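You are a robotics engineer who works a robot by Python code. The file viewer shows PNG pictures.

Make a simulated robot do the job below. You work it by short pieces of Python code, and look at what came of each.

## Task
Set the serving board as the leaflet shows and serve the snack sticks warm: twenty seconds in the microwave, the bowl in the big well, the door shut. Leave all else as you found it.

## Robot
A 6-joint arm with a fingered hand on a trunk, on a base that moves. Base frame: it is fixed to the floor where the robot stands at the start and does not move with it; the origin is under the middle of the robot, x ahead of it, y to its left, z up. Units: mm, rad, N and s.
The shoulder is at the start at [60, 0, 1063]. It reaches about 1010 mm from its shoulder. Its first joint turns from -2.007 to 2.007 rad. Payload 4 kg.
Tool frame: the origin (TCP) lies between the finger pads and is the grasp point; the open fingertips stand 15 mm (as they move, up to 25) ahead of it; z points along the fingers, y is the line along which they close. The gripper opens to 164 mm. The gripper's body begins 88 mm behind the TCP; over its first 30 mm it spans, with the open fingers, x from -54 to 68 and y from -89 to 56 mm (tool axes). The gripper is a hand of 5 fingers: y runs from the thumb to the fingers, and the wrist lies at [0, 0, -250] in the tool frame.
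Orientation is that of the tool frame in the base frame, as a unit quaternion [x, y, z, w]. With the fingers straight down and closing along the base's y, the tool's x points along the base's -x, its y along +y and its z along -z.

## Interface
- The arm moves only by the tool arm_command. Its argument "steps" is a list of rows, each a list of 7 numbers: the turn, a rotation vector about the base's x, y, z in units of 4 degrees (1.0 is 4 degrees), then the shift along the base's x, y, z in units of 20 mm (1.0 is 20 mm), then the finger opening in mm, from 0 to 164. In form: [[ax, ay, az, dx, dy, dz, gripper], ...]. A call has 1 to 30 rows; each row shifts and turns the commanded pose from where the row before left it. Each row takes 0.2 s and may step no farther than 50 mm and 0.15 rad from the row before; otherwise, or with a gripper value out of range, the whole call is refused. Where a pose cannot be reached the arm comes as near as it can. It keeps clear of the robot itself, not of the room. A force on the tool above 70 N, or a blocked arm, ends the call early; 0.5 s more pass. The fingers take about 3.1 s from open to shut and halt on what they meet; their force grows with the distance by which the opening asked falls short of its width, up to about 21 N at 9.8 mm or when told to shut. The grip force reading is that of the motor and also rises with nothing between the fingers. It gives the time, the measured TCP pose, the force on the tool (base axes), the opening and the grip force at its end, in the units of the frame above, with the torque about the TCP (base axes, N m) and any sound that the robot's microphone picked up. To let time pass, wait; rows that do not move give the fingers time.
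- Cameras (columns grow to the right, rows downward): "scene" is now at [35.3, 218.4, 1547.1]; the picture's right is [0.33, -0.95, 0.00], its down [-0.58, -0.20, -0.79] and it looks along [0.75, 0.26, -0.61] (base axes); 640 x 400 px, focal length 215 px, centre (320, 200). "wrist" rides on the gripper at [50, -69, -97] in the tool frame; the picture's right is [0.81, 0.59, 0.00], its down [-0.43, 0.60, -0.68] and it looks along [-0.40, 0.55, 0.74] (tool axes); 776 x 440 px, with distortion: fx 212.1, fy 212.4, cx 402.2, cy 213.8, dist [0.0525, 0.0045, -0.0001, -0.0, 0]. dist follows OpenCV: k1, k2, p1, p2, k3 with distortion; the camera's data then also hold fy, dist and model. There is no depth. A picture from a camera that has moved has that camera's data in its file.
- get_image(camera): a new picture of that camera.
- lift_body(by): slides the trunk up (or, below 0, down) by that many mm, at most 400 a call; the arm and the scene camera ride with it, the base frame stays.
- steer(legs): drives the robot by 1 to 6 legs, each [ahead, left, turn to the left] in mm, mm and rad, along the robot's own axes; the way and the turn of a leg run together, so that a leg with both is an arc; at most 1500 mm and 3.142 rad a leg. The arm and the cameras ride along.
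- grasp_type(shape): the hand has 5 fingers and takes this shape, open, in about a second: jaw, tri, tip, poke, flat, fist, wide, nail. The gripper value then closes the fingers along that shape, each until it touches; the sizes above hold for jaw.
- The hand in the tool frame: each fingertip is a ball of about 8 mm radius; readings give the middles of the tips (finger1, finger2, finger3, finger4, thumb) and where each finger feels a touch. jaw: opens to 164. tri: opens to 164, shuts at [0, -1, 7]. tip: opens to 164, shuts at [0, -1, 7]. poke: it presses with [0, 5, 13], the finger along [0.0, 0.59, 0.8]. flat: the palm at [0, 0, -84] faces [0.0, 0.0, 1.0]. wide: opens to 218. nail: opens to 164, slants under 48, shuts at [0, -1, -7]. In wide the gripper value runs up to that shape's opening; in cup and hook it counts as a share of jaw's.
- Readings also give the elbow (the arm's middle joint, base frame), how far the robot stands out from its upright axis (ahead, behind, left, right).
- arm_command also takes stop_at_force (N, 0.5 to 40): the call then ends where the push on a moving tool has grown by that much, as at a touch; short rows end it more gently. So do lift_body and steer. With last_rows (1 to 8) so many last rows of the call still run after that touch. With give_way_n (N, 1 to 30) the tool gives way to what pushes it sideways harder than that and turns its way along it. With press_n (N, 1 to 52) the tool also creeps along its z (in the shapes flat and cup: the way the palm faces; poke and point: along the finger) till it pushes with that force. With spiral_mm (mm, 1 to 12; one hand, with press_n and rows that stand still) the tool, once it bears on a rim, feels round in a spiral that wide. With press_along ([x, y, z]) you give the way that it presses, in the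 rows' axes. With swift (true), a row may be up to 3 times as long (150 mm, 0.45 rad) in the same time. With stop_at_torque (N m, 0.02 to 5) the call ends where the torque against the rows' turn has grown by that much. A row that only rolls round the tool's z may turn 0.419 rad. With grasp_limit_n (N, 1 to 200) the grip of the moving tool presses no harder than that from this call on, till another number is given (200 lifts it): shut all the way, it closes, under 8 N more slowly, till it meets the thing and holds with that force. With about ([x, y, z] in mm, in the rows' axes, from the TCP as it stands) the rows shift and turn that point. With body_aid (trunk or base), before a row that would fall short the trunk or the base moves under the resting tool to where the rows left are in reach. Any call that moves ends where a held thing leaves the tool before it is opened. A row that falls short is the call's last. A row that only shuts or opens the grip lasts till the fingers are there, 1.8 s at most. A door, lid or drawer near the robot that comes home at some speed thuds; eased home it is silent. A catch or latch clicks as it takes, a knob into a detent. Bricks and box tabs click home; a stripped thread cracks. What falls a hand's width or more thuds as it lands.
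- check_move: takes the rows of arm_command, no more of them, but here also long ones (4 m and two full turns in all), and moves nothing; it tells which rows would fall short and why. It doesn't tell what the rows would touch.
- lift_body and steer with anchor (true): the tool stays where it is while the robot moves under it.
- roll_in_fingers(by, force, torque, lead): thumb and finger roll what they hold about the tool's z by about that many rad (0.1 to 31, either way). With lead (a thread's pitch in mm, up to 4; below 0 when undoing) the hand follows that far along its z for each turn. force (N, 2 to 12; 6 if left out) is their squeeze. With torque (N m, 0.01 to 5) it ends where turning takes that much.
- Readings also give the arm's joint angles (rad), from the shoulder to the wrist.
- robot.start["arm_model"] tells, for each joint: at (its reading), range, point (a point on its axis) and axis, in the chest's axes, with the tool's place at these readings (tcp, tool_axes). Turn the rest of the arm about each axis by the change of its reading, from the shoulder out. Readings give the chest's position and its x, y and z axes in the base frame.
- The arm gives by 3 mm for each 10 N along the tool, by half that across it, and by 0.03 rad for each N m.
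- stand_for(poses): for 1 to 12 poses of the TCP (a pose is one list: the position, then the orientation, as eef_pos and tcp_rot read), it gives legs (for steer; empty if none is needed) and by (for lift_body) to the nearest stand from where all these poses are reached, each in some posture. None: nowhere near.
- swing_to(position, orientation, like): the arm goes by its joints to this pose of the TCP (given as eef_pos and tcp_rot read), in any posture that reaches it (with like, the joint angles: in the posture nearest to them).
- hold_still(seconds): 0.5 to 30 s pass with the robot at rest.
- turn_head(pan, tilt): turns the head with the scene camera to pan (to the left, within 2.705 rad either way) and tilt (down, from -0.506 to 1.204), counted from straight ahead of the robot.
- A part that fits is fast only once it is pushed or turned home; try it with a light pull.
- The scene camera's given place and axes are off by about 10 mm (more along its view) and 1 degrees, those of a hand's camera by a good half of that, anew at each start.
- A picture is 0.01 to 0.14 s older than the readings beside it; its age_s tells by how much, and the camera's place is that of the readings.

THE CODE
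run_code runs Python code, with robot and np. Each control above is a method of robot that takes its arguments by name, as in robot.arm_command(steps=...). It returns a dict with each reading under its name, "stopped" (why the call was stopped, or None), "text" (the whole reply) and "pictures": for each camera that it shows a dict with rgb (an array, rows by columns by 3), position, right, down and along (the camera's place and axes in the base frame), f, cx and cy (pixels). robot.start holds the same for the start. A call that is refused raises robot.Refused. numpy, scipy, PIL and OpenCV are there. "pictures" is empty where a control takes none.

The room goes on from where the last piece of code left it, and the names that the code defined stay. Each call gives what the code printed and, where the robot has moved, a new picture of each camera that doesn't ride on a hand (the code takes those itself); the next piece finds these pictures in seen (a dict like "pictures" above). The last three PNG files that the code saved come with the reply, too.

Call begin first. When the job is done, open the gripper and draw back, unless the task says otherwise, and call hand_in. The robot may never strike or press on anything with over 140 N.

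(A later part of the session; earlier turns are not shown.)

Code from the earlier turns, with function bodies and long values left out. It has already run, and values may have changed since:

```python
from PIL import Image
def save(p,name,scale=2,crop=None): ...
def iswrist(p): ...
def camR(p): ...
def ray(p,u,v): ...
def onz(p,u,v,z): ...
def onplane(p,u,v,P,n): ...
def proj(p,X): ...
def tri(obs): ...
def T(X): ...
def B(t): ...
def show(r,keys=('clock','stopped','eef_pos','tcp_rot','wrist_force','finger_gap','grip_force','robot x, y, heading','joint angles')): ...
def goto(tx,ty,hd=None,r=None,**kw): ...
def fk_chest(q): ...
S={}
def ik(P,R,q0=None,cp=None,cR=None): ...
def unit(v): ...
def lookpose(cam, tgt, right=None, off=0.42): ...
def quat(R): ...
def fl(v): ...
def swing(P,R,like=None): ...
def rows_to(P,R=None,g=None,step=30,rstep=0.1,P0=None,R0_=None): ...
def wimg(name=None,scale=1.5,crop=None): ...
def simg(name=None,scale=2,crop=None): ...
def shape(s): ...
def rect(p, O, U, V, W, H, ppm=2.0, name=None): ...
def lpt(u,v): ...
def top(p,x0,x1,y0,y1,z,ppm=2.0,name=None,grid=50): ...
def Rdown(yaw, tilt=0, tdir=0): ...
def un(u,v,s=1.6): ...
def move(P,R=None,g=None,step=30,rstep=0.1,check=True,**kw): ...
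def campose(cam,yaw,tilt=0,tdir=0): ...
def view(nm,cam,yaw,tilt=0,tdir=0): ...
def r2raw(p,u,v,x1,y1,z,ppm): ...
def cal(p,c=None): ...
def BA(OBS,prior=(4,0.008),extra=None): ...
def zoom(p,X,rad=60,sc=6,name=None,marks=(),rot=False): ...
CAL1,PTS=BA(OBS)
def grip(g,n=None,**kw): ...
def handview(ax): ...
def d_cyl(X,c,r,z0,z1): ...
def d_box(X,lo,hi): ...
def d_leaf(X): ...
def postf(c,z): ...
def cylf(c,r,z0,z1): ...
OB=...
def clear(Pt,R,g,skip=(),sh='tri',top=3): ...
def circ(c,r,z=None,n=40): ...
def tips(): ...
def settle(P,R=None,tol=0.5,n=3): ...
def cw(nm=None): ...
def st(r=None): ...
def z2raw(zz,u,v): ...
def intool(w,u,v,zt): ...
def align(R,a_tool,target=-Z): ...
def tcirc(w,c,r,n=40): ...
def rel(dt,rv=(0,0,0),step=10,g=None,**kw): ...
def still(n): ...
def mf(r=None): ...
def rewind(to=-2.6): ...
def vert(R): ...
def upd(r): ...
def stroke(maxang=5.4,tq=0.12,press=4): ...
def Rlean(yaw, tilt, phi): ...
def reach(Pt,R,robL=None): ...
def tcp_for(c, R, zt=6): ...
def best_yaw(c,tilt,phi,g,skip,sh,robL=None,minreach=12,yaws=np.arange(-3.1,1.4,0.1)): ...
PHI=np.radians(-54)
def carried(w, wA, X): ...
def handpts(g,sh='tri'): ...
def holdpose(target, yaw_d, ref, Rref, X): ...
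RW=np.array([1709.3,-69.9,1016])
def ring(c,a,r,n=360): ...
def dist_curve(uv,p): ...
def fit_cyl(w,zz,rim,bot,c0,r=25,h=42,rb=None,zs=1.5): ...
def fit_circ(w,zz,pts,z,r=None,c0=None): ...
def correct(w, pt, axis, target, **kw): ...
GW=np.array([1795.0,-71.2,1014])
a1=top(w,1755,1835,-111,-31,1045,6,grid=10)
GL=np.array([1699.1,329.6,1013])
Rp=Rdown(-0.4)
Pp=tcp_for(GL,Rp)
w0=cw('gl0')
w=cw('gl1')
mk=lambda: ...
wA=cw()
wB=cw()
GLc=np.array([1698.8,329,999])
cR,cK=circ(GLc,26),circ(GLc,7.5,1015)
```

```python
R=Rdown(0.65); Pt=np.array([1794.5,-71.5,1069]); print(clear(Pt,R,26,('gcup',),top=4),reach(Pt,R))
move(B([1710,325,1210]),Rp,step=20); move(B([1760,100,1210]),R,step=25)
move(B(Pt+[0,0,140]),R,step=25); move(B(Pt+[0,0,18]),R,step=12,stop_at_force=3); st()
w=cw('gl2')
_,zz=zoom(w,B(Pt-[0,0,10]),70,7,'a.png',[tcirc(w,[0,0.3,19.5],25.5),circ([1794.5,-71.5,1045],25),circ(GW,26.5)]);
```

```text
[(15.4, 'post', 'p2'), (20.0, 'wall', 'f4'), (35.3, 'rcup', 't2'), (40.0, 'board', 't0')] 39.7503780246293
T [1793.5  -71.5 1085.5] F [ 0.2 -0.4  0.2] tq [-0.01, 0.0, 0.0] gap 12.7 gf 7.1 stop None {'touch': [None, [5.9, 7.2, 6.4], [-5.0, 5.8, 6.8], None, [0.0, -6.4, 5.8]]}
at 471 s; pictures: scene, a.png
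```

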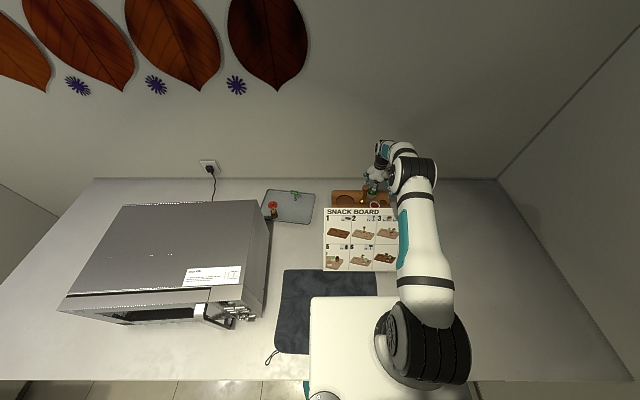

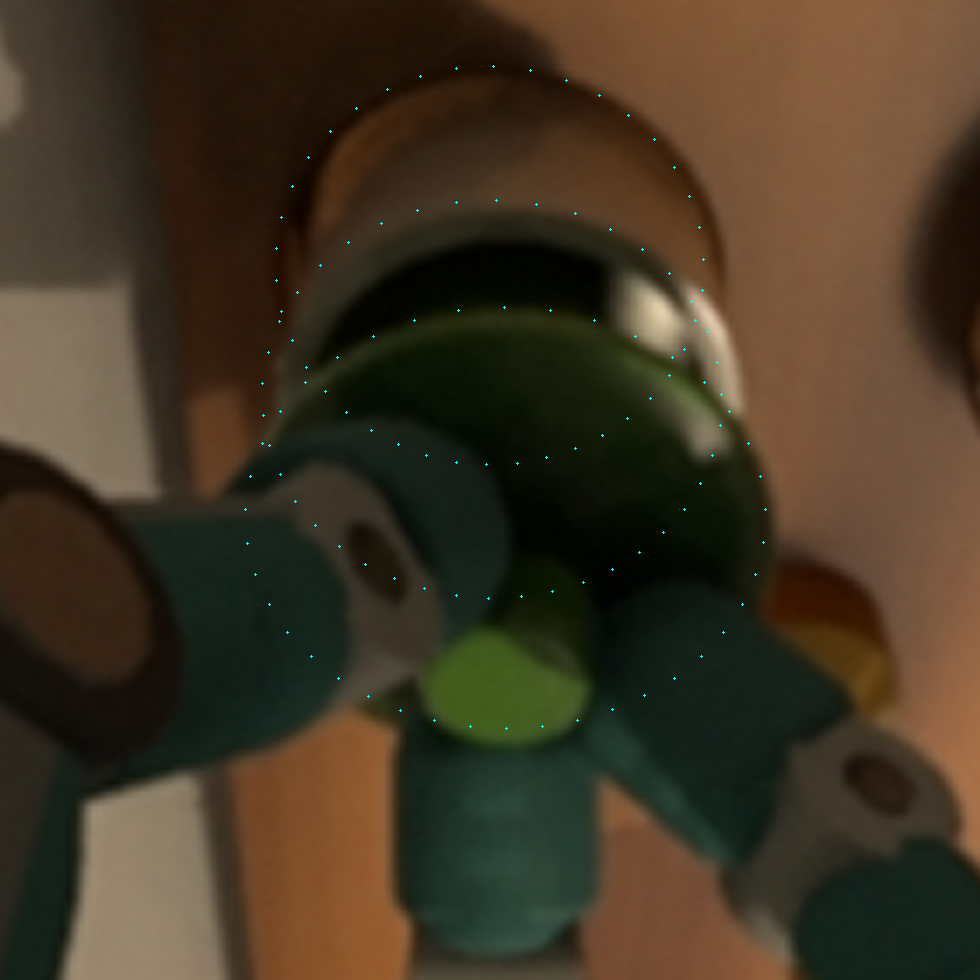

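```python
cc=fit_circ(w,zz,[(510,213),(280,395),(743,400),(360,270),(660,265)],1045.5,25,[1794.5,-71.5])
zl=T(w['tp'])[2]-19.5
lc=fit_circ(w,zz,[(510,309),(774,520),(305,390),(690,377)],zl,25.7,[1794.5,-71.5])
d=cc-lc; print(d)
rel([d[0],d[1],-8]); 
r=rel([0,0,-14],step=1,stop_at_force=2.5); st()
r=upd(robot.arm_command(steps=still(8),press_n=3)); st(); print(mf())
w=cw('gl3'); _,zz=zoom(w,B(Pt-[0,0,20]),70,7,'a.png',[tcirc(w,[0,0.3,19.5],25.5),circ([*cc,1045.5],25)]);
```

```text
circle [1792.3  -70.1] [ 0.3  0.4  0.3 -0.4 -0.2]
circle [1792.6  -70.7] [ 0.3  0.4  0.1 -0.5]
[-0.332  0.601]
T [1795.3  -70.6 1064.6] F [-0.5 -0.9  0.1] tq [0.0, 0.0, -0.01] gap 12.7 gf 7.4 stop None {'touch': [None, [4.9, 6.7, 6.7], [-4.8, 5.7, 6.7], None, [-0.3, -7.1, 5.5]]}
T [1795.3  -70.6 1064.2] F [-1.1 -1.3  2.1] tq [0.0, -0.01, -0.05] gap 12.9 gf 6.8 stop None {'touch': [None, [4.9, 7.5, 5.3], [-3.3, 6.7, 7.2], None, [0.7, -7.6, 6.0]]}
[-0.4 -0.6  2.6]
at 477 s; pictures: scene, a.png
```

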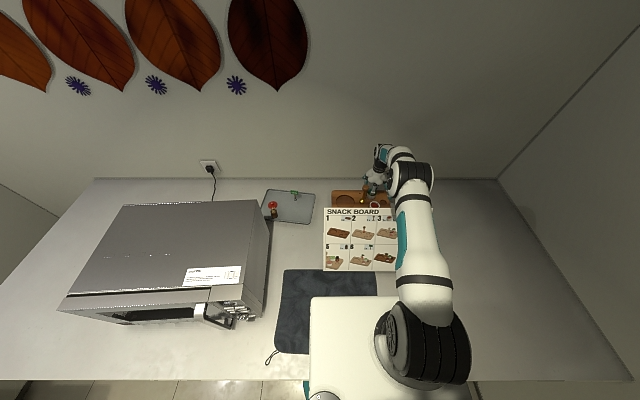

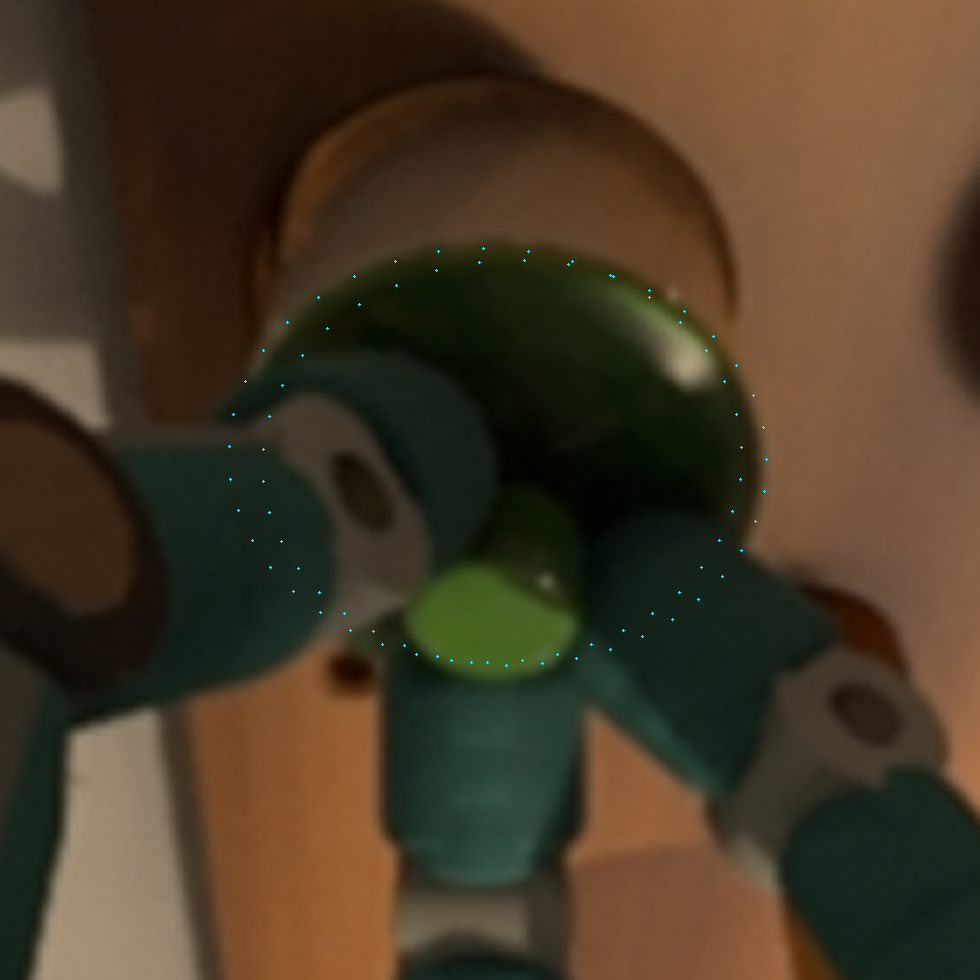

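```python
r=upd(robot.arm_command(steps=still(8),press_n=7,grasp_limit_n=12)); st(); print(mf())
rel([0,0,2]); grip(26); st()
rel([0,0,35],step=8,stop_at_force=4); st()
w=cw('gl4'); zoom(w,B([1794,-71,1045]),70,7,'a.png');
rel([-3,-5,110],step=25)
OB['gcup']=lambda X: np.minimum(d_cyl(X,[1794.5,-71],26,1003,1052),d_cyl(X,[1794.5,-71],8,1003,1064)); del OB['glid']
RL=np.array([1751.5,463,1013.5])
for y in np.arange(-2.8,1.3,0.3):
    R=Rdown(y); print(round(y,1),clear(tcp_for(RL,R),R,30,('rlid','table','trayrim')),clear([1709,-70.5,1064],R,28,('rcup','table'),top=2))
```

```text
T [1794.5  -70.6 1064.1] F [-0.3 -0.4  5.8] tq [0.03, 0.0, 0.01] gap 13.0 gf 12.5 stop None {'touch': [None, [5.2, 7.1, 6.6], [-4.9, 6.4, 7.2], None, [0.1, -7.2, 5.4]]}
[-0.3 -0.4  5.9]
T [1794.6  -71.1 1063.7] F [-0.3 -0.1 -0.3] tq [0.0, -0.03, 0.02] gap 27.7 gf 0.1 stop None {'touch': [None, [13.2, 15.7, 15.7], None, None, None]}
T [1793.7  -70.8 1099.3] F [0.5 0.  0.2] tq [-0.01, -0.03, 0.0] gap 27.3 gf 0.0 stop None {}
-2.8 [(-9.6, 'picks', 'f4'), (46.5, 'mw', 'f4'), (61.2, 'sign', 'p2')] [(-9.7, 'post', 'f1'), (7.0, 'leaf', 'f4')]
-2.5 [(-15.0, 'picks', 'f4g'), (51.3, 'sign', 'p3'), (54.4, 'mw', 'f4')] [(-19.6, 'post', 'f1'), (13.2, 'leaf', 'f4')]
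-2.2 [(0.9, 'picks', 'f4'), (46.0, 'sign', 'p3'), (81.1, 'mw', 'f4')] [(0.0, 'post', 'f1'), (25.5, 'gcup', 'm2')]
-1.9 [(14.1, 'picks', 'p0'), (49.0, 'sign', 'p3'), (94.5, 'mw', 'cam')] [(11.6, 'post', 'palm'), (27.3, 'gcup', 'm2')]
-1.6 [(1.0, 'picks', 'p0'), (58.5, 'sign', 'f4'), (73.2, 'mw', 'cam')] [(1.6, 'post', 'p2'), (32.4, 'gcup', 'm2')]
-1.3 [(-4.6, 'picks', 'p0'), (28.3, 'sign', 'f4'), (58.9, 'mw', 'cam')] [(-3.8, 'post', 'p2'), (27.9, 'gcup', 'm3')]
-1.0 [(-3.7, 'sign', 'f4'), (2.2, 'picks', 'p0'), (52.8, 'mw', 'cam')] [(2.7, 'post', 'p2'), (25.5, 'gcup', 'm3')]
-0.7 [(9.3, 'sign', 'f4'), (15.6, 'picks', 'p0'), (55.1, 'mw', 'f1')] [(11.5, 'post', 'palm'), (15.6, 'leaf', 'f1')]
-0.4 [(-1.4, 'picks', 'f1'), (37.7, 'sign', 'f4'), (46.9, 'mw', 'f1')] [(3.6, 'post', 'p3'), (7.4, 'leaf', 'f1')]
-0.1 [(-15.0, 'picks', 'f1g'), (49.2, 'mw', 'f1'), (55.0, 'sign', 'p0')] [(-3.7, 'post', 'p3'), (3.5, 'gcup', 'f4g')]
0.2 [(-7.4, 'picks', 'f1'), (47.1, 'sign', 'p0'), (57.3, 'wall', 'f4')] [(-5.3, 'gcup', 'f4g'), (0.8, 'post', 'p3')]
0.5 [(13.6, 'picks', 'f1'), (46.5, 'sign', 'cam'), (58.5, 'wall', 'f4')] [(-2.5, 'gcup', 'f4g'), (11.5, 'post', 'palm')]
0.8 [(5.5, 'picks', 'p2'), (29.7, 'sign', 'cam'), (70.0, 'wall', 'f4')] [(1.4, 'post', 'f4'), (9.9, 'gcup', 'f4g')]
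1.1 [(-3.9, 'picks', 'p2'), (27.1, 'sign', 'cam'), (90.8, 'wall', 'f4')] [(-18.7, 'post', 'f4'), (29.7, 'gcup', 'm0')]
at 485 s; pictures: scene, a.png
```

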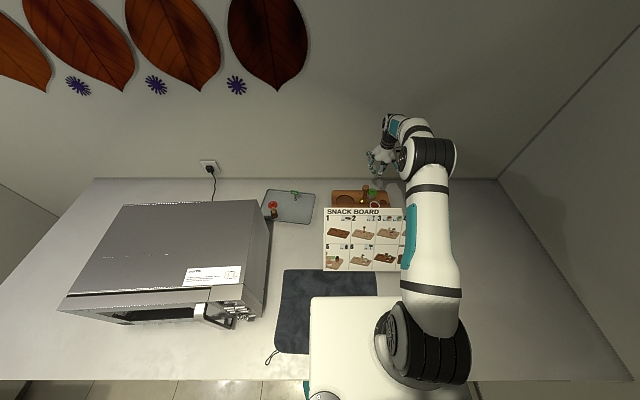

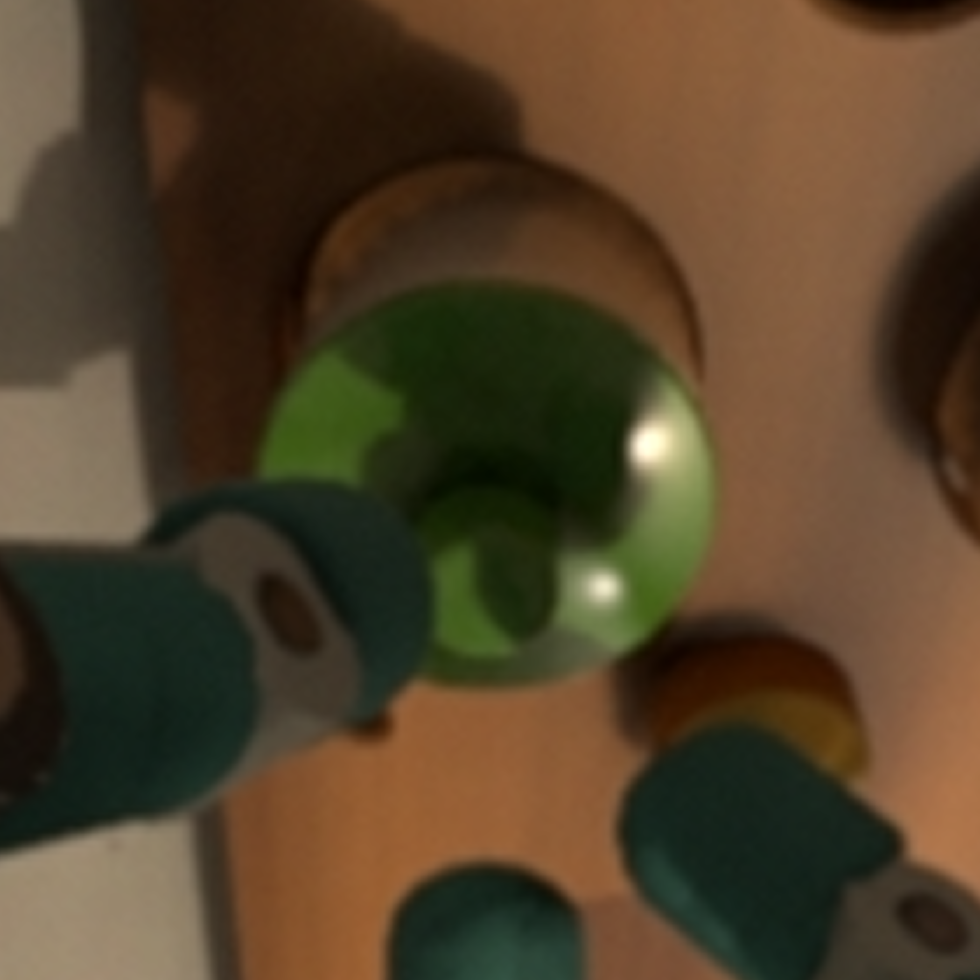

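```python
move(B([1750,-60,1250]),Rdown(0))
r=upd(goto(1032,178)); print(T(S['cp']),r['robot x, y, heading']); st()
Rp=Rdown(-1.92); Pp=tcp_for(RL,Rp); print(reach(Pp,Rp))
grip(28)
move(B([1750,330,1240]),Rp); move(B(Pp+[0,0,130]),Rp); move(B(Pp+[0,0,85]),Rp); 
w0=cw('rl0')
mk=lambda: [circ(RL,7.5,1018),circ(RL,25.5,1000)]
a1=zoom(w0,B(RL),100,4,None,mk()+[circ(PTS['prim'],16),circ(PTS['prim'],16,1062)]+list(tips()))[0]
Image.fromarray(np.hstack([a1,top(w0,1712,1792,423,503,1000,10,grid=10)])).save('a.png')
```

```text
[1033.637  179.595 1459.9  ] [930.1, 480.2, 0.301]
T [1750.4   94.9 1251.6] F [-0.  -0.1  0.5] tq [0.0, 0.01, -0.01] gap 27.3 gf 0.1 stop None {}
18.57229313901246
at 498 s; pictures: scene, a.png
```

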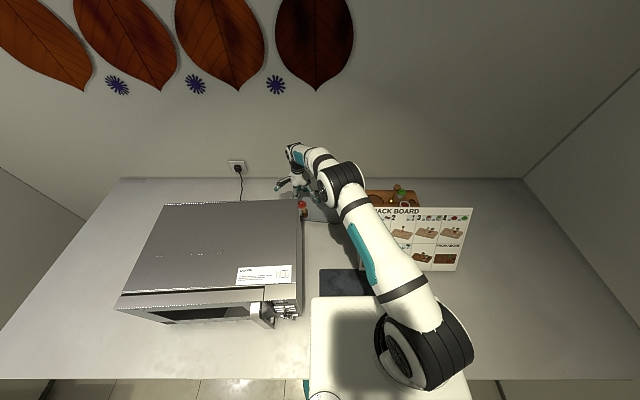

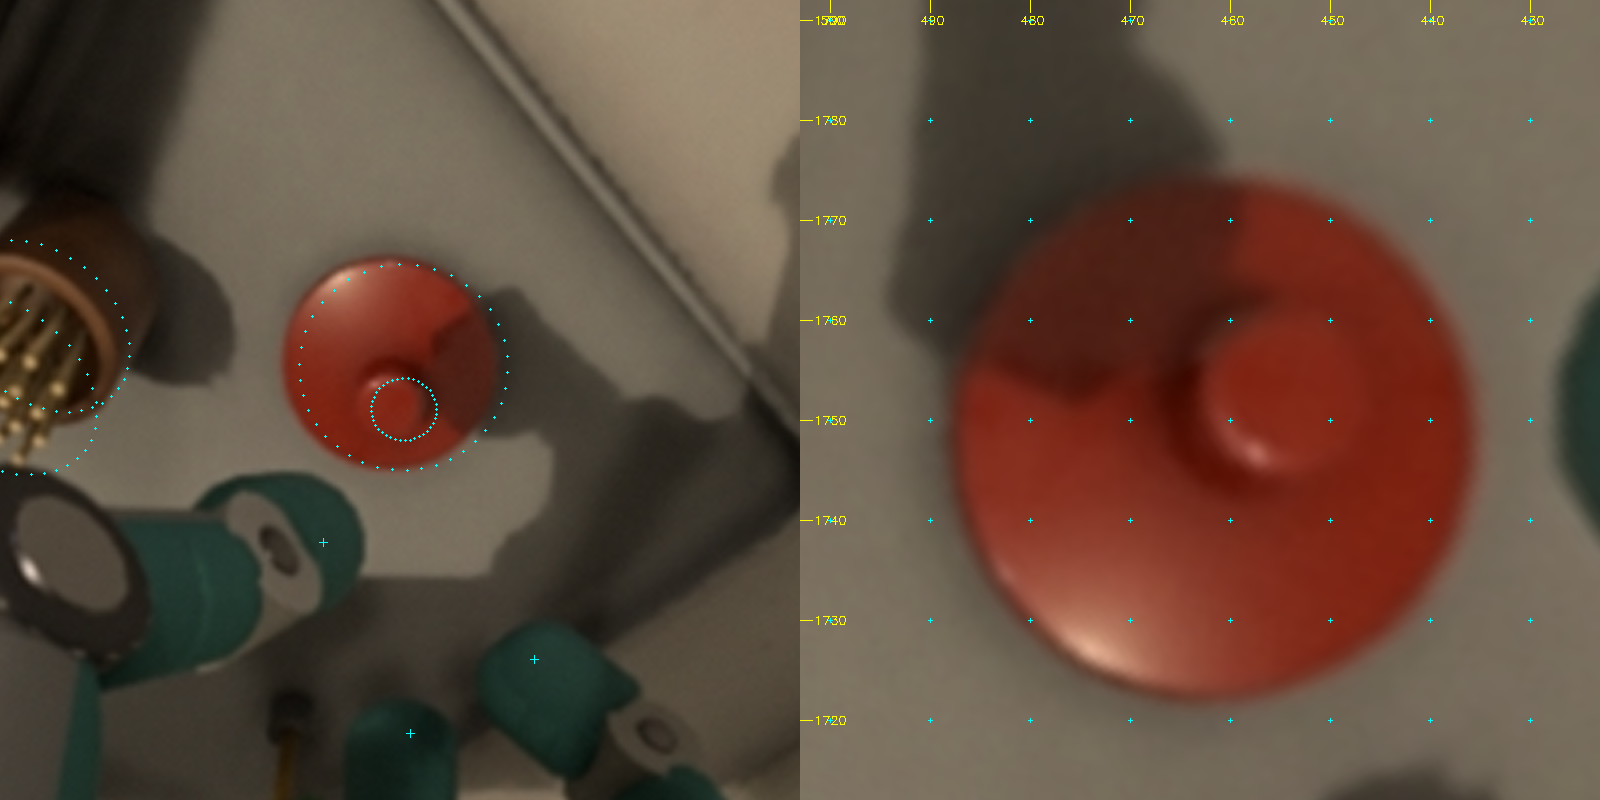

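```python
RL=np.array([1748.7,461.8,1013.5]); Pp=np.array([*RL[:2],1020.5])
grip(24); rel([*(Pp[:2]-T(w0['tp'])[:2]),-30]); st()
r=rel([0,0,Pp[2]-T(S['p'])[2]],step=5,stop_at_force=2.5); st()
w=cw('rl1')
_,zz=zoom(w,B(RL),70,6,'a.png',[circ(RL,7.5,1018),circ(RL,25.5,1000)]+list(tips()));
```

```text
T [1750.8  462.6 1075. ] F [ 0.6 -0.1  0.3] tq [-0.01, -0.01, -0.02] gap 23.6 gf 0.1 stop None {}
T [1750.5  463.6 1018.9] F [-0.4  0.3  0.2] tq [-0.01, -0.03, 0.01] gap 23.6 gf 0.0 stop None {}
at 504 s; pictures: scene, a.png
```

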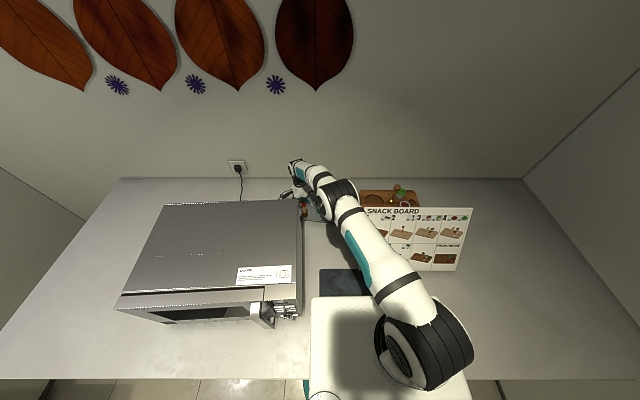

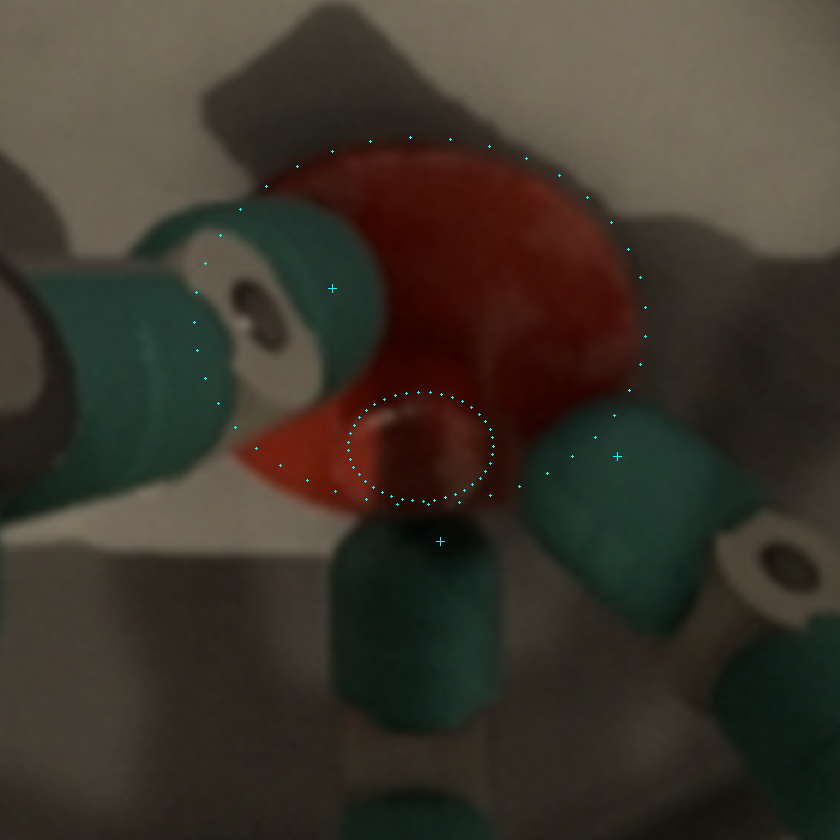

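```python
rel([-2,-1.8,1.3]); st()
grip(0,grasp_limit_n=4); st()
grip(0,grasp_limit_n=7); upd(robot.hold_still(seconds=0.5)); st(); print(mf())
wA=cw()
rel([0,0,25],step=5); upd(robot.hold_still(seconds=0.8)); st(); print(mf())
wB=cw()
Image.fromarray(np.hstack([zoom(w,w['tp']+w['tR']@[0,0,10],80,5,None,[tcirc(w,[0,0.3,19.5],25.5),tcirc(w,[0,0.3,1.5],7.5)])[0] for w in (wA,wB)])).save('a.png')
```

```text
T [1748.7  460.6 1021.1] F [0. 0. 0.] tq [-0.02, -0.02, -0.02] gap 23.6 gf 0.0 stop None {}
T [1748.3  461.  1021.5] F [ 0.2 -0.3  0.9] tq [-0.01, -0.02, 0.03] gap 9.6 gf 2.7 stop None {'touch': [None, [6.5, 6.9, 8.1], [-1.7, 5.3, 6.8], None, [1.5, -8.4, 6.9]]}
T [1748.4  460.9 1021.6] F [ 0.2  0.4 -0.4] tq [0.02, 0.04, 0.0] gap 8.9 gf 6.7 stop None {'touch': [None, [6.2, 6.1, 8.6], [-2.3, 3.0, 6.9], None, [0.6, -8.5, 7.9]]}
[0.2 0.1 0.5]
T [1748.2  460.8 1044.1] F [-0.1  1.3 -0.6] tq [-0.02, 0.01, 0.01] gap 8.3 gf 6.7 stop None {'touch': [None, [6.5, 6.2, 7.7], [-2.3, 4.0, 7.0], None, [0.8, -7.6, 7.5]]}
[ 0.1 -0.1 -0.3]
at 511 s; pictures: scene, a.png
```

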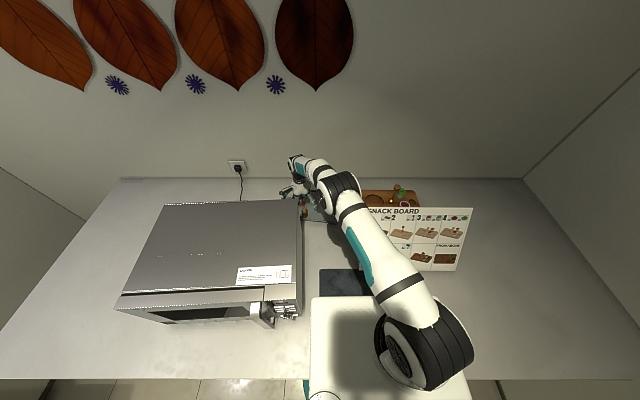

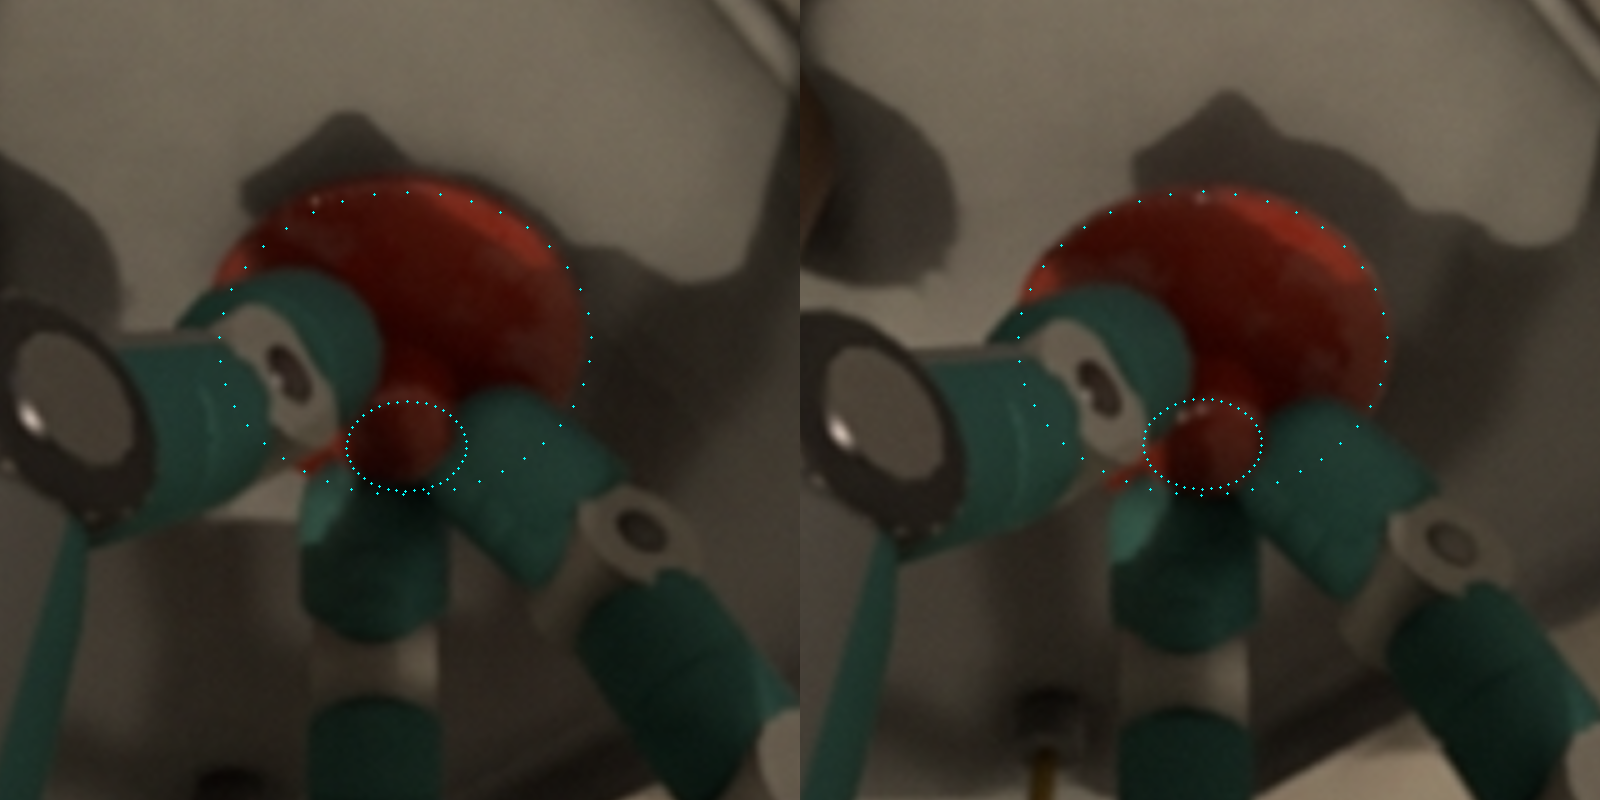

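```python
R=Rdown(-1.9); Pt=np.array([1708.5,-70.5,1064.5]); print(clear(Pt,R,26,('rcup',),top=4),reach(Pt,R))
rel([0,0,60],step=12); move(B([1735,430,1215]),R,step=20); move(B(Pt+[0,0,150]),R,step=25)
move(B(Pt+[0,0,20]),R,step=12,stop_at_force=3); st()
w=cw('rl2')
_,zz=zoom(w,B(Pt-[0,0,10]),70,7,'a.png',[tcirc(w,[0,0.3,19.5],25.5),circ([1708.5,-70.5,1045.5],25),circ(RW,26.5,1014)]);
```

```text
[(12.2, 'post', 'palm'), (28.7, 'gcup', 'm2'), (35.5, 'board', 't0'), (53.3, 'leaf', 'f4')] 79.63253178744048
T [1707.4  -71.  1083.8] F [-1.1  0.8 -0.7] tq [-0.01, -0.05, 0.02] gap 9.6 gf 6.9 stop None {'touch': [None, [7.3, 6.8, 6.4], [-2.1, 4.3, 7.3], None, [0.9, -6.3, 6.6]]}
at 525 s; pictures: scene, a.png
```

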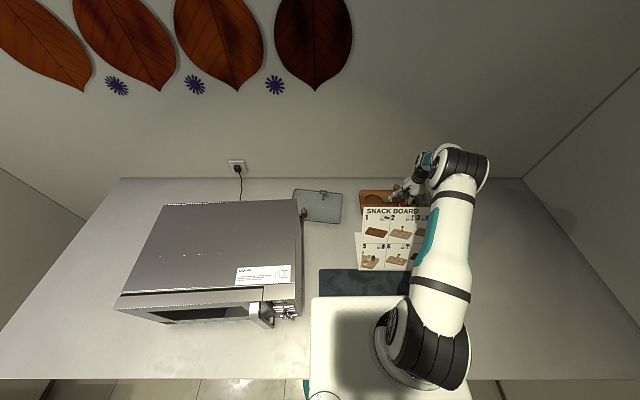

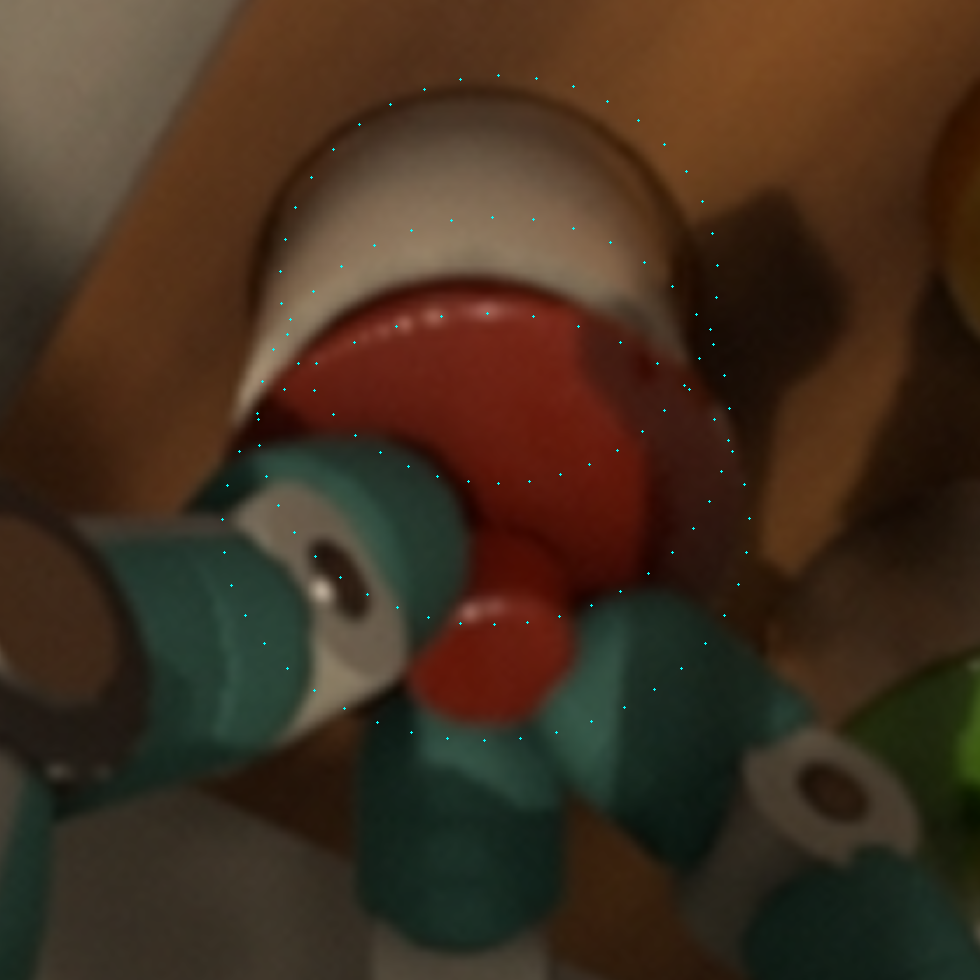

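```python
cc=fit_circ(w,zz,[(470,250),(236,420),(640,312),(310,312)],1045.5,25,[1708,-71])
wc=fit_circ(w,zz,[(472,86),(247,300),(698,270),(320,148),(620,143)],1014,26.5,[1708,-71])
for dz in (19.5,21,23):
    lc=fit_circ(w,zz,[(480,286),(748,510),(290,375),(670,362)],T(w['tp'])[2]-dz,25.7,[1708,-71])
for dz in (1.5,3,5): print(T(onz(w,*z2raw(zz,492,660),T(w['tp'])[2]-dz)))
```

```text
circle [1708.5  -74.7] [ 0.1  0.4  0.2 -0.5]
circle [1707.4  -72.7] [ 0.1  1.   1.  -0.2 -0.2]
circle [1707.   -70.4] [ 0.9 -0.2 -0.7 -0.4]
circle [1707.5  -70.9] [ 0.8 -0.1 -0.6 -0.5]
circle [1708.2  -71.5] [ 0.7  0.1 -0.4 -0.6]
[1707.331  -69.709 1082.3  ]
[1708.104  -70.753 1080.8  ]
[1709.134  -72.147 1078.8  ]
at 525 s; pictures: none, as the robot has not moved
```

```python
rel([0,-2.3,-7]); 
r=rel([0,0,-14],step=1,stop_at_force=2.5); st()
r=upd(robot.arm_command(steps=still(8),press_n=3)); st(); print(mf())
w=cw('rl3'); _,zz=zoom(w,B(Pt-[0,0,20]),70,7,'a.png',[tcirc(w,[0,0.3,19.5],25.5),circ([*wc,1045.5],25)]);
```

```text
>> 528.3 {'stopped in row 13': "the force on the tool changed by as much as was asked; the commanded pose now lies on the row's line, as far along as the tool got"}
T [1708.1  -73.2 1066.3] F [-0.4  0.   1.4] tq [0.0, -0.04, -0.01] gap 9.3 gf 6.9 stop stopped in row 13: the force on the tool changed by as much as was asked; the commanded pose now lies on the row's line, as far along as the tool got {'touch': [None, [5.3, 6.8, 7.3], [-2.7, 4.7, 7.2], None, [0.9, -8.7, 7.2]]}
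T [1707.4  -74.3 1067.4] F [ 0.6 -0.4  3.2] tq [-0.02, -0.03, 0.0] gap 9.0 gf 7.5 stop None {'touch': [None, [6.5, 5.4, 6.6], [-2.1, 4.6, 6.9], None, [1.6, -8.1, 6.5]]}
[-0.2 -0.5  2.2]
at 531 s; pictures: scene, a.png
```

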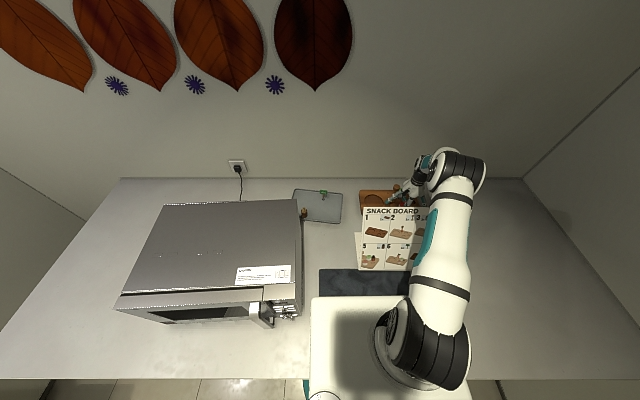

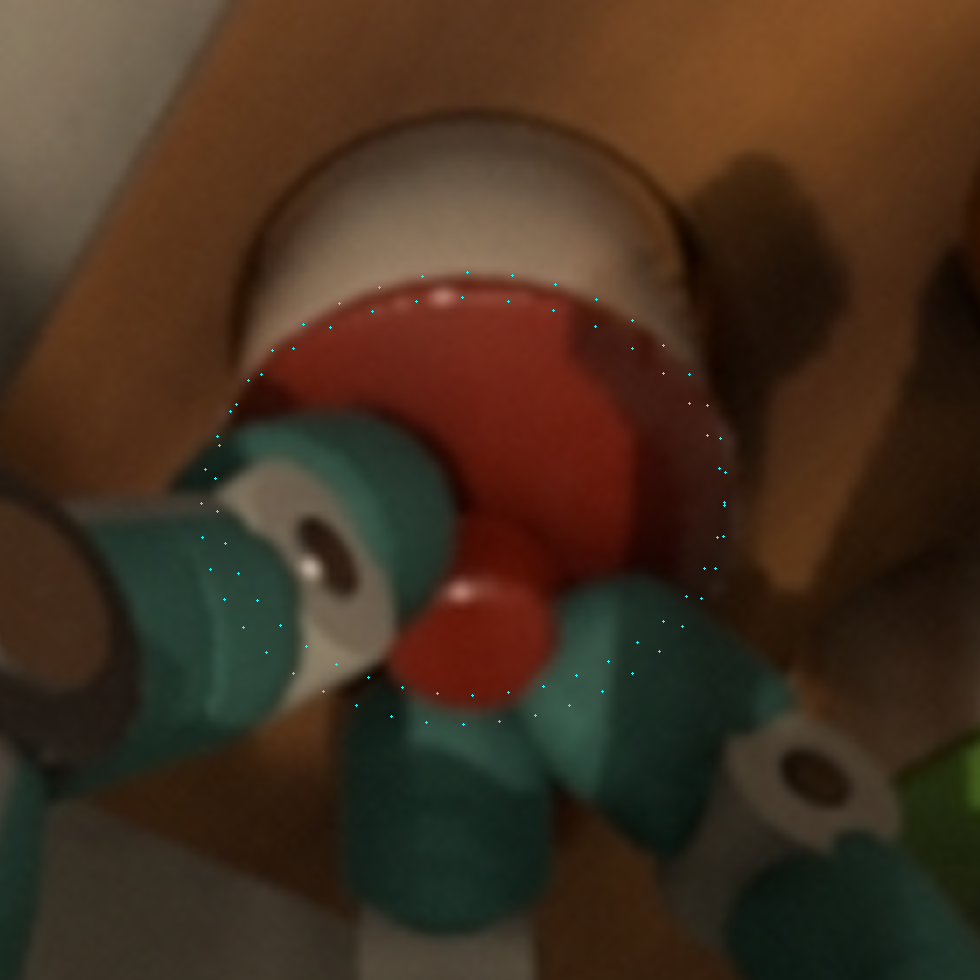

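```python
r=upd(robot.arm_command(steps=still(8),press_n=6,grasp_limit_n=10)); st(); print(mf())
rel([0,0,2]); grip(24); st()
rel([0,0,35],step=8,stop_at_force=4); st()
rel([-3,-5,110],step=25)
OB['rcup']=lambda X: np.minimum(d_cyl(X,[1708,-72],26,1003,1052),d_cyl(X,[1708,-72],8,1003,1064)); del OB['rlid']
shape('tri'); grip(100)
# side look from the right
R=Rdown(0.63,0.45,1.57); P=B([1730,-190,1130]); print(clear(T(P),R,100),reach(T(P),R))
print(ik(P,R))
```

```text
T [1707.7  -74.7 1066.9] F [-0.3  0.2  6.5] tq [0.04, 0.01, 0.02] gap 8.7 gf 9.9 stop None {'touch': [None, [6.0, 6.0, 6.6], [-2.1, 4.2, 6.6], None, [0.5, -8.1, 7.8]]}
[-0.5  0.5  5.5]
T [1708.5  -74.8 1066.5] F [ 0.3 -0.4 -0.8] tq [0.0, -0.04, 0.02] gap 23.1 gf 0.0 stop None {}
T [1708.3  -74.4 1103.1] F [-0.2  0.5  0. ] tq [0.0, 0.03, -0.03] gap 23.0 gf 0.1 stop None {}
[(83.8, 'wall', 'f4'), (88.2, 'table', 'f1g'), (90.4, 'leaf', 'f1')] -41.365123778751354
(array([ 0.639,  1.456,  0.   ,  0.461,  0.362,  1.414, -2.915]), 37.043091422071726)
at 542 s; pictures: scene
```

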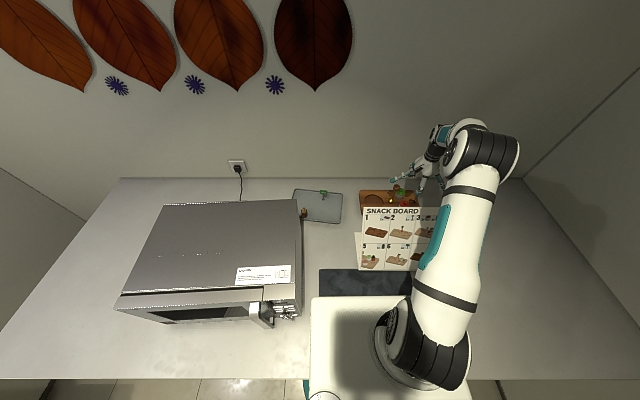

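```python
PK=np.array([1680.3,443.5,1024]); SW=np.array([1750.5,-131,1014])
for y in np.arange(-2.8,1.3,0.3):
    R=Rdown(y); print(round(y,1),clear(tcp_for(PK,R),R,52,('picks','table','trayrim'),top=2),clear([*SW[:2],1039],R,44,('table','board')))
```

```text
-2.8 [(-10.5, 'mw', 'f4'), (66.6, 'sign', 'p2')] [(-7.7, 'gcup', 'f1g'), (-5.2, 'post', 'cam'), (-0.9, 'rcup', 'm0')]
-2.5 [(19.6, 'mw', 'f4'), (72.0, 'sign', 'p2')] [(-18.0, 'post', 'cam'), (-16.8, 'gcup', 'f1g'), (-3.8, 'rcup', 'm0')]
-2.2 [(45.3, 'mw', 'p0'), (83.8, 'sign', 'p3')] [(-5.3, 'gcup', 'f1g'), (-0.2, 'rcup', 'm0'), (1.5, 'post', 'cam')]
-1.9 [(23.3, 'mw', 'cam'), (71.7, 'sign', 'p3')] [(-12.4, 'post', 'f1'), (9.6, 'rcup', 'm0'), (11.8, 'gcup', 'm2')]
-1.6 [(2.0, 'mw', 'cam'), (66.6, 'sign', 'p3')] [(-3.2, 'rcup', 'f1g'), (1.4, 'gcup', 'm2'), (12.1, 'post', 'f1g')]
-1.3 [(-12.3, 'mw', 'cam'), (70.4, 'sign', 'p3')] [(-15.0, 'rcup', 'f1g'), (-2.4, 'gcup', 'm2'), (40.3, 'post', 'f1g')]
-1.0 [(-18.4, 'mw', 'cam'), (63.9, 'sign', 'f4')] [(-8.3, 'rcup', 'f1g'), (-0.3, 'gcup', 'm2'), (42.7, 'post', 'palm')]
-0.7 [(-16.1, 'mw', 'f1'), (32.5, 'sign', 'f4')] [(8.7, 'gcup', 'm2'), (12.5, 'rcup', 'f1g'), (41.0, 'post', 'p2')]
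-0.4 [(-23.5, 'mw', 'f1'), (13.0, 'sign', 'f4')] [(1.8, 'rcup', 'm2'), (3.0, 'gcup', 'm3'), (41.5, 'post', 'palm')]
-0.1 [(8.5, 'mw', 'f1'), (24.7, 'sign', 'f4')] [(-3.4, 'rcup', 'm2'), (-2.2, 'gcup', 'm3'), (41.7, 'post', 'palm')]
0.2 [(37.3, 'mw', 'f1'), (57.7, 'sign', 'f4')] [(-2.1, 'rcup', 'm2'), (-1.2, 'gcup', 'm3'), (42.4, 'post', 'palm')]
0.5 [(39.8, 'mw', 'p2'), (75.6, 'sign', 'p0')] [(5.3, 'rcup', 'm2'), (6.6, 'gcup', 'm3'), (41.4, 'post', 'p3')]
0.8 [(34.8, 'mw', 'p2'), (67.5, 'sign', 'p0')] [(3.5, 'rcup', 'm3'), (4.4, 'gcup', 'f4g'), (41.6, 'post', 'palm')]
1.1 [(35.2, 'mw', 'p2'), (62.6, 'sign', 'cam')] [(-13.0, 'gcup', 'f4g'), (-2.7, 'rcup', 'm3'), (41.6, 'post', 'palm')]
at 542 s; pictures: none, as the robot has not moved
```

```python
for y in (0.5,0.6,0.7):
    R=Rlean(y,0.16,PHI); print(y,clear(tcp_for([*SW[:2],1034],R),R,44,('table',),top=4),reach(tcp_for([*SW[:2],1034],R),R,105))
Rp=Rlean(0.6,0.16,PHI); Pp=tcp_for(PK,Rp); print(clear(Pp,Rp,52,('picks',),top=4))
grip(54)
move(B([1720,50,1250]),Rdown(-0.5))
r=upd(goto(1032,105)); print(T(S['cp']),r['robot x, y, heading']); st()
move(B([1720,300,1250]),Rp); move(B(Pp+[0,-10,190]),Rp); move(B(Pp+[0,0,70]),Rp,step=15,stop_at_force=4); st()
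w=cw('pk1'); a1=zoom(w,B(PK),80,5,None,[circ(PK,16,1037),circ(PK,16,995)]+list(tips()))[0];
Image.fromarray(np.hstack([a1,top(w,1640,1720,403,483,1037,10,grid=10)])).save('a.png')
```

```text
0.5 [(7.2, 'board', 't0'), (8.9, 'rcup', 'm2'), (10.2, 'gcup', 'm3'), (46.3, 'post', 'p3')] 31.235440220862984
0.6 [(7.2, 'board', 't0'), (12.5, 'rcup', 'm2'), (13.2, 'gcup', 'm3'), (45.9, 'post', 'p3')] 27.476771456865663
0.7 [(7.2, 'board', 't0'), (10.1, 'rcup', 'm3'), (13.8, 'gcup', 'f4g'), (46.2, 'post', 'p3')] 23.85736920328884
[(-0.7, 'trayrim', 'f1g'), (8.5, 'table', 'f1g'), (37.4, 'mw', 'p2'), (70.0, 'sign', 'p0')]
[1035.521  102.994 1458.3  ] [952.2, 410.3, 0.304]
T [1722.6  -23.9 1248.2] F [0.2 0.2 0.1] tq [0.01, 0.01, -0.01] gap 53.4 gf 0.0 stop None {}
T [1678.9  443.5 1098. ] F [ 0.1 -0.1  0.1] tq [0.0, -0.03, 0.01] gap 53.4 gf 0.0 stop None {}
at 561 s; pictures: scene, a.png
```

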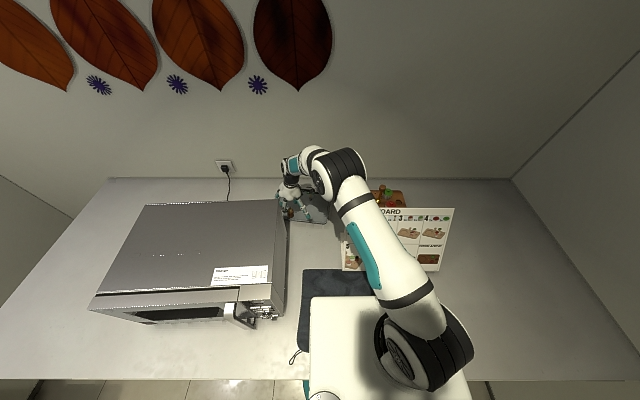

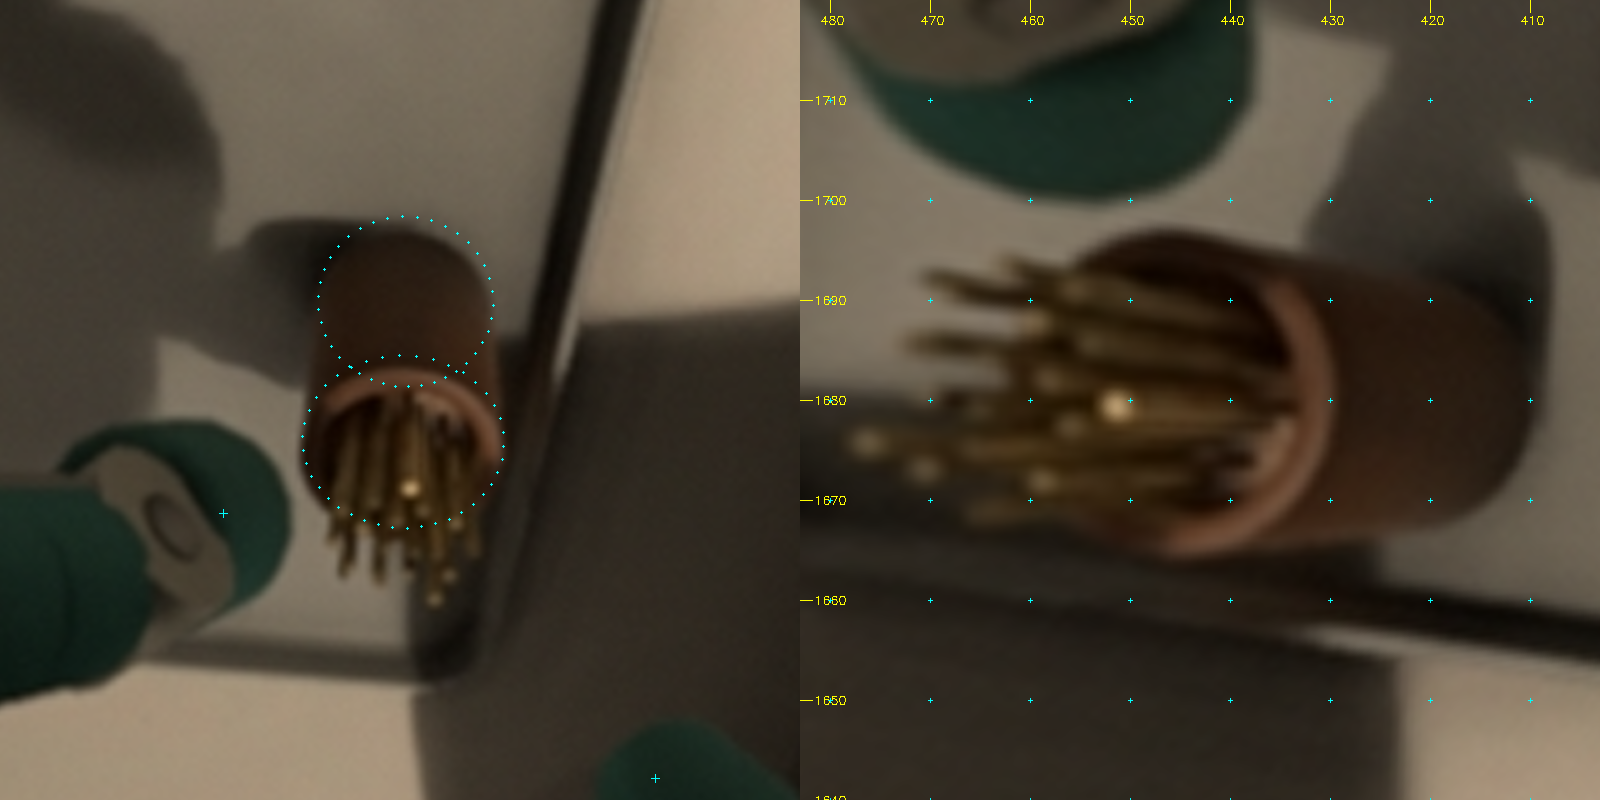

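```python
PK=np.array([1680.3,445.2,1025.5]); Pp=tcp_for(PK,Rp)
rel([*(Pp[:2]-T(w['tp'])[:2]),0]); st()
rel([0,0,Pp[2]-T(S['p'])[2]],step=7,stop_at_force=3); st()
grip(42); grip(0,grasp_limit_n=4); st()
grip(0,grasp_limit_n=8); upd(robot.hold_still(seconds=0.5)); st(); print(mf())
wA=cw()
rel([0,0,25],step=6); upd(robot.hold_still(seconds=0.8)); st(); print(mf())
wB=cw()
cR,cB=circ(PK,16,1038),circ(PK,15.5,995)
Image.fromarray(np.hstack([zoom(w,carried(w,wA,B(PK))[0],80,5,None,[carried(w,wA,cR),carried(w,wA,cB)])[0] for w in (wA,wB)])).save('a.png')
```

```text
T [1680.3  443.4 1098.7] F [-0.1 -0.3  0.7] tq [-0.01, -0.02, -0.01] gap 53.4 gf 0.0 stop None {}
T [1681.6  445.7 1031.7] F [ 0.9 -0.2  0. ] tq [0.02, 0.05, -0.01] gap 53.4 gf 0.0 stop None {}
T [1681.5  445.6 1032. ] F [-0.6 -0.1  0.1] tq [0.0, 0.01, -0.05] gap 28.3 gf 3.8 stop None {'touch': [None, [9.8, 12.9, 5.8], [-8.9, 11.7, 6.3], None, [2.0, -16.7, 6.5]]}
T [1681.6  445.7 1032.1] F [-0.4  0.4  0.1] tq [-0.03, -0.01, 0.0] gap 28.4 gf 7.9 stop None {'touch': [None, [10.3, 13.3, 6.0], [-8.3, 12.2, 6.2], None, [1.4, -17.0, 6.9]]}
[ 0.   0.  -0.1]
T [1681.   443.7 1057.1] F [-0.8  0.2 -0.6] tq [0.0, -0.01, -0.03] gap 28.4 gf 8.4 stop None {'touch': [None, [9.5, 13.7, 5.6], [-8.2, 12.9, 5.8], None, [1.2, -17.6, 6.8]]}
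[-0.2 -0.3 -0.6]
at 572 s; pictures: scene, a.png
```

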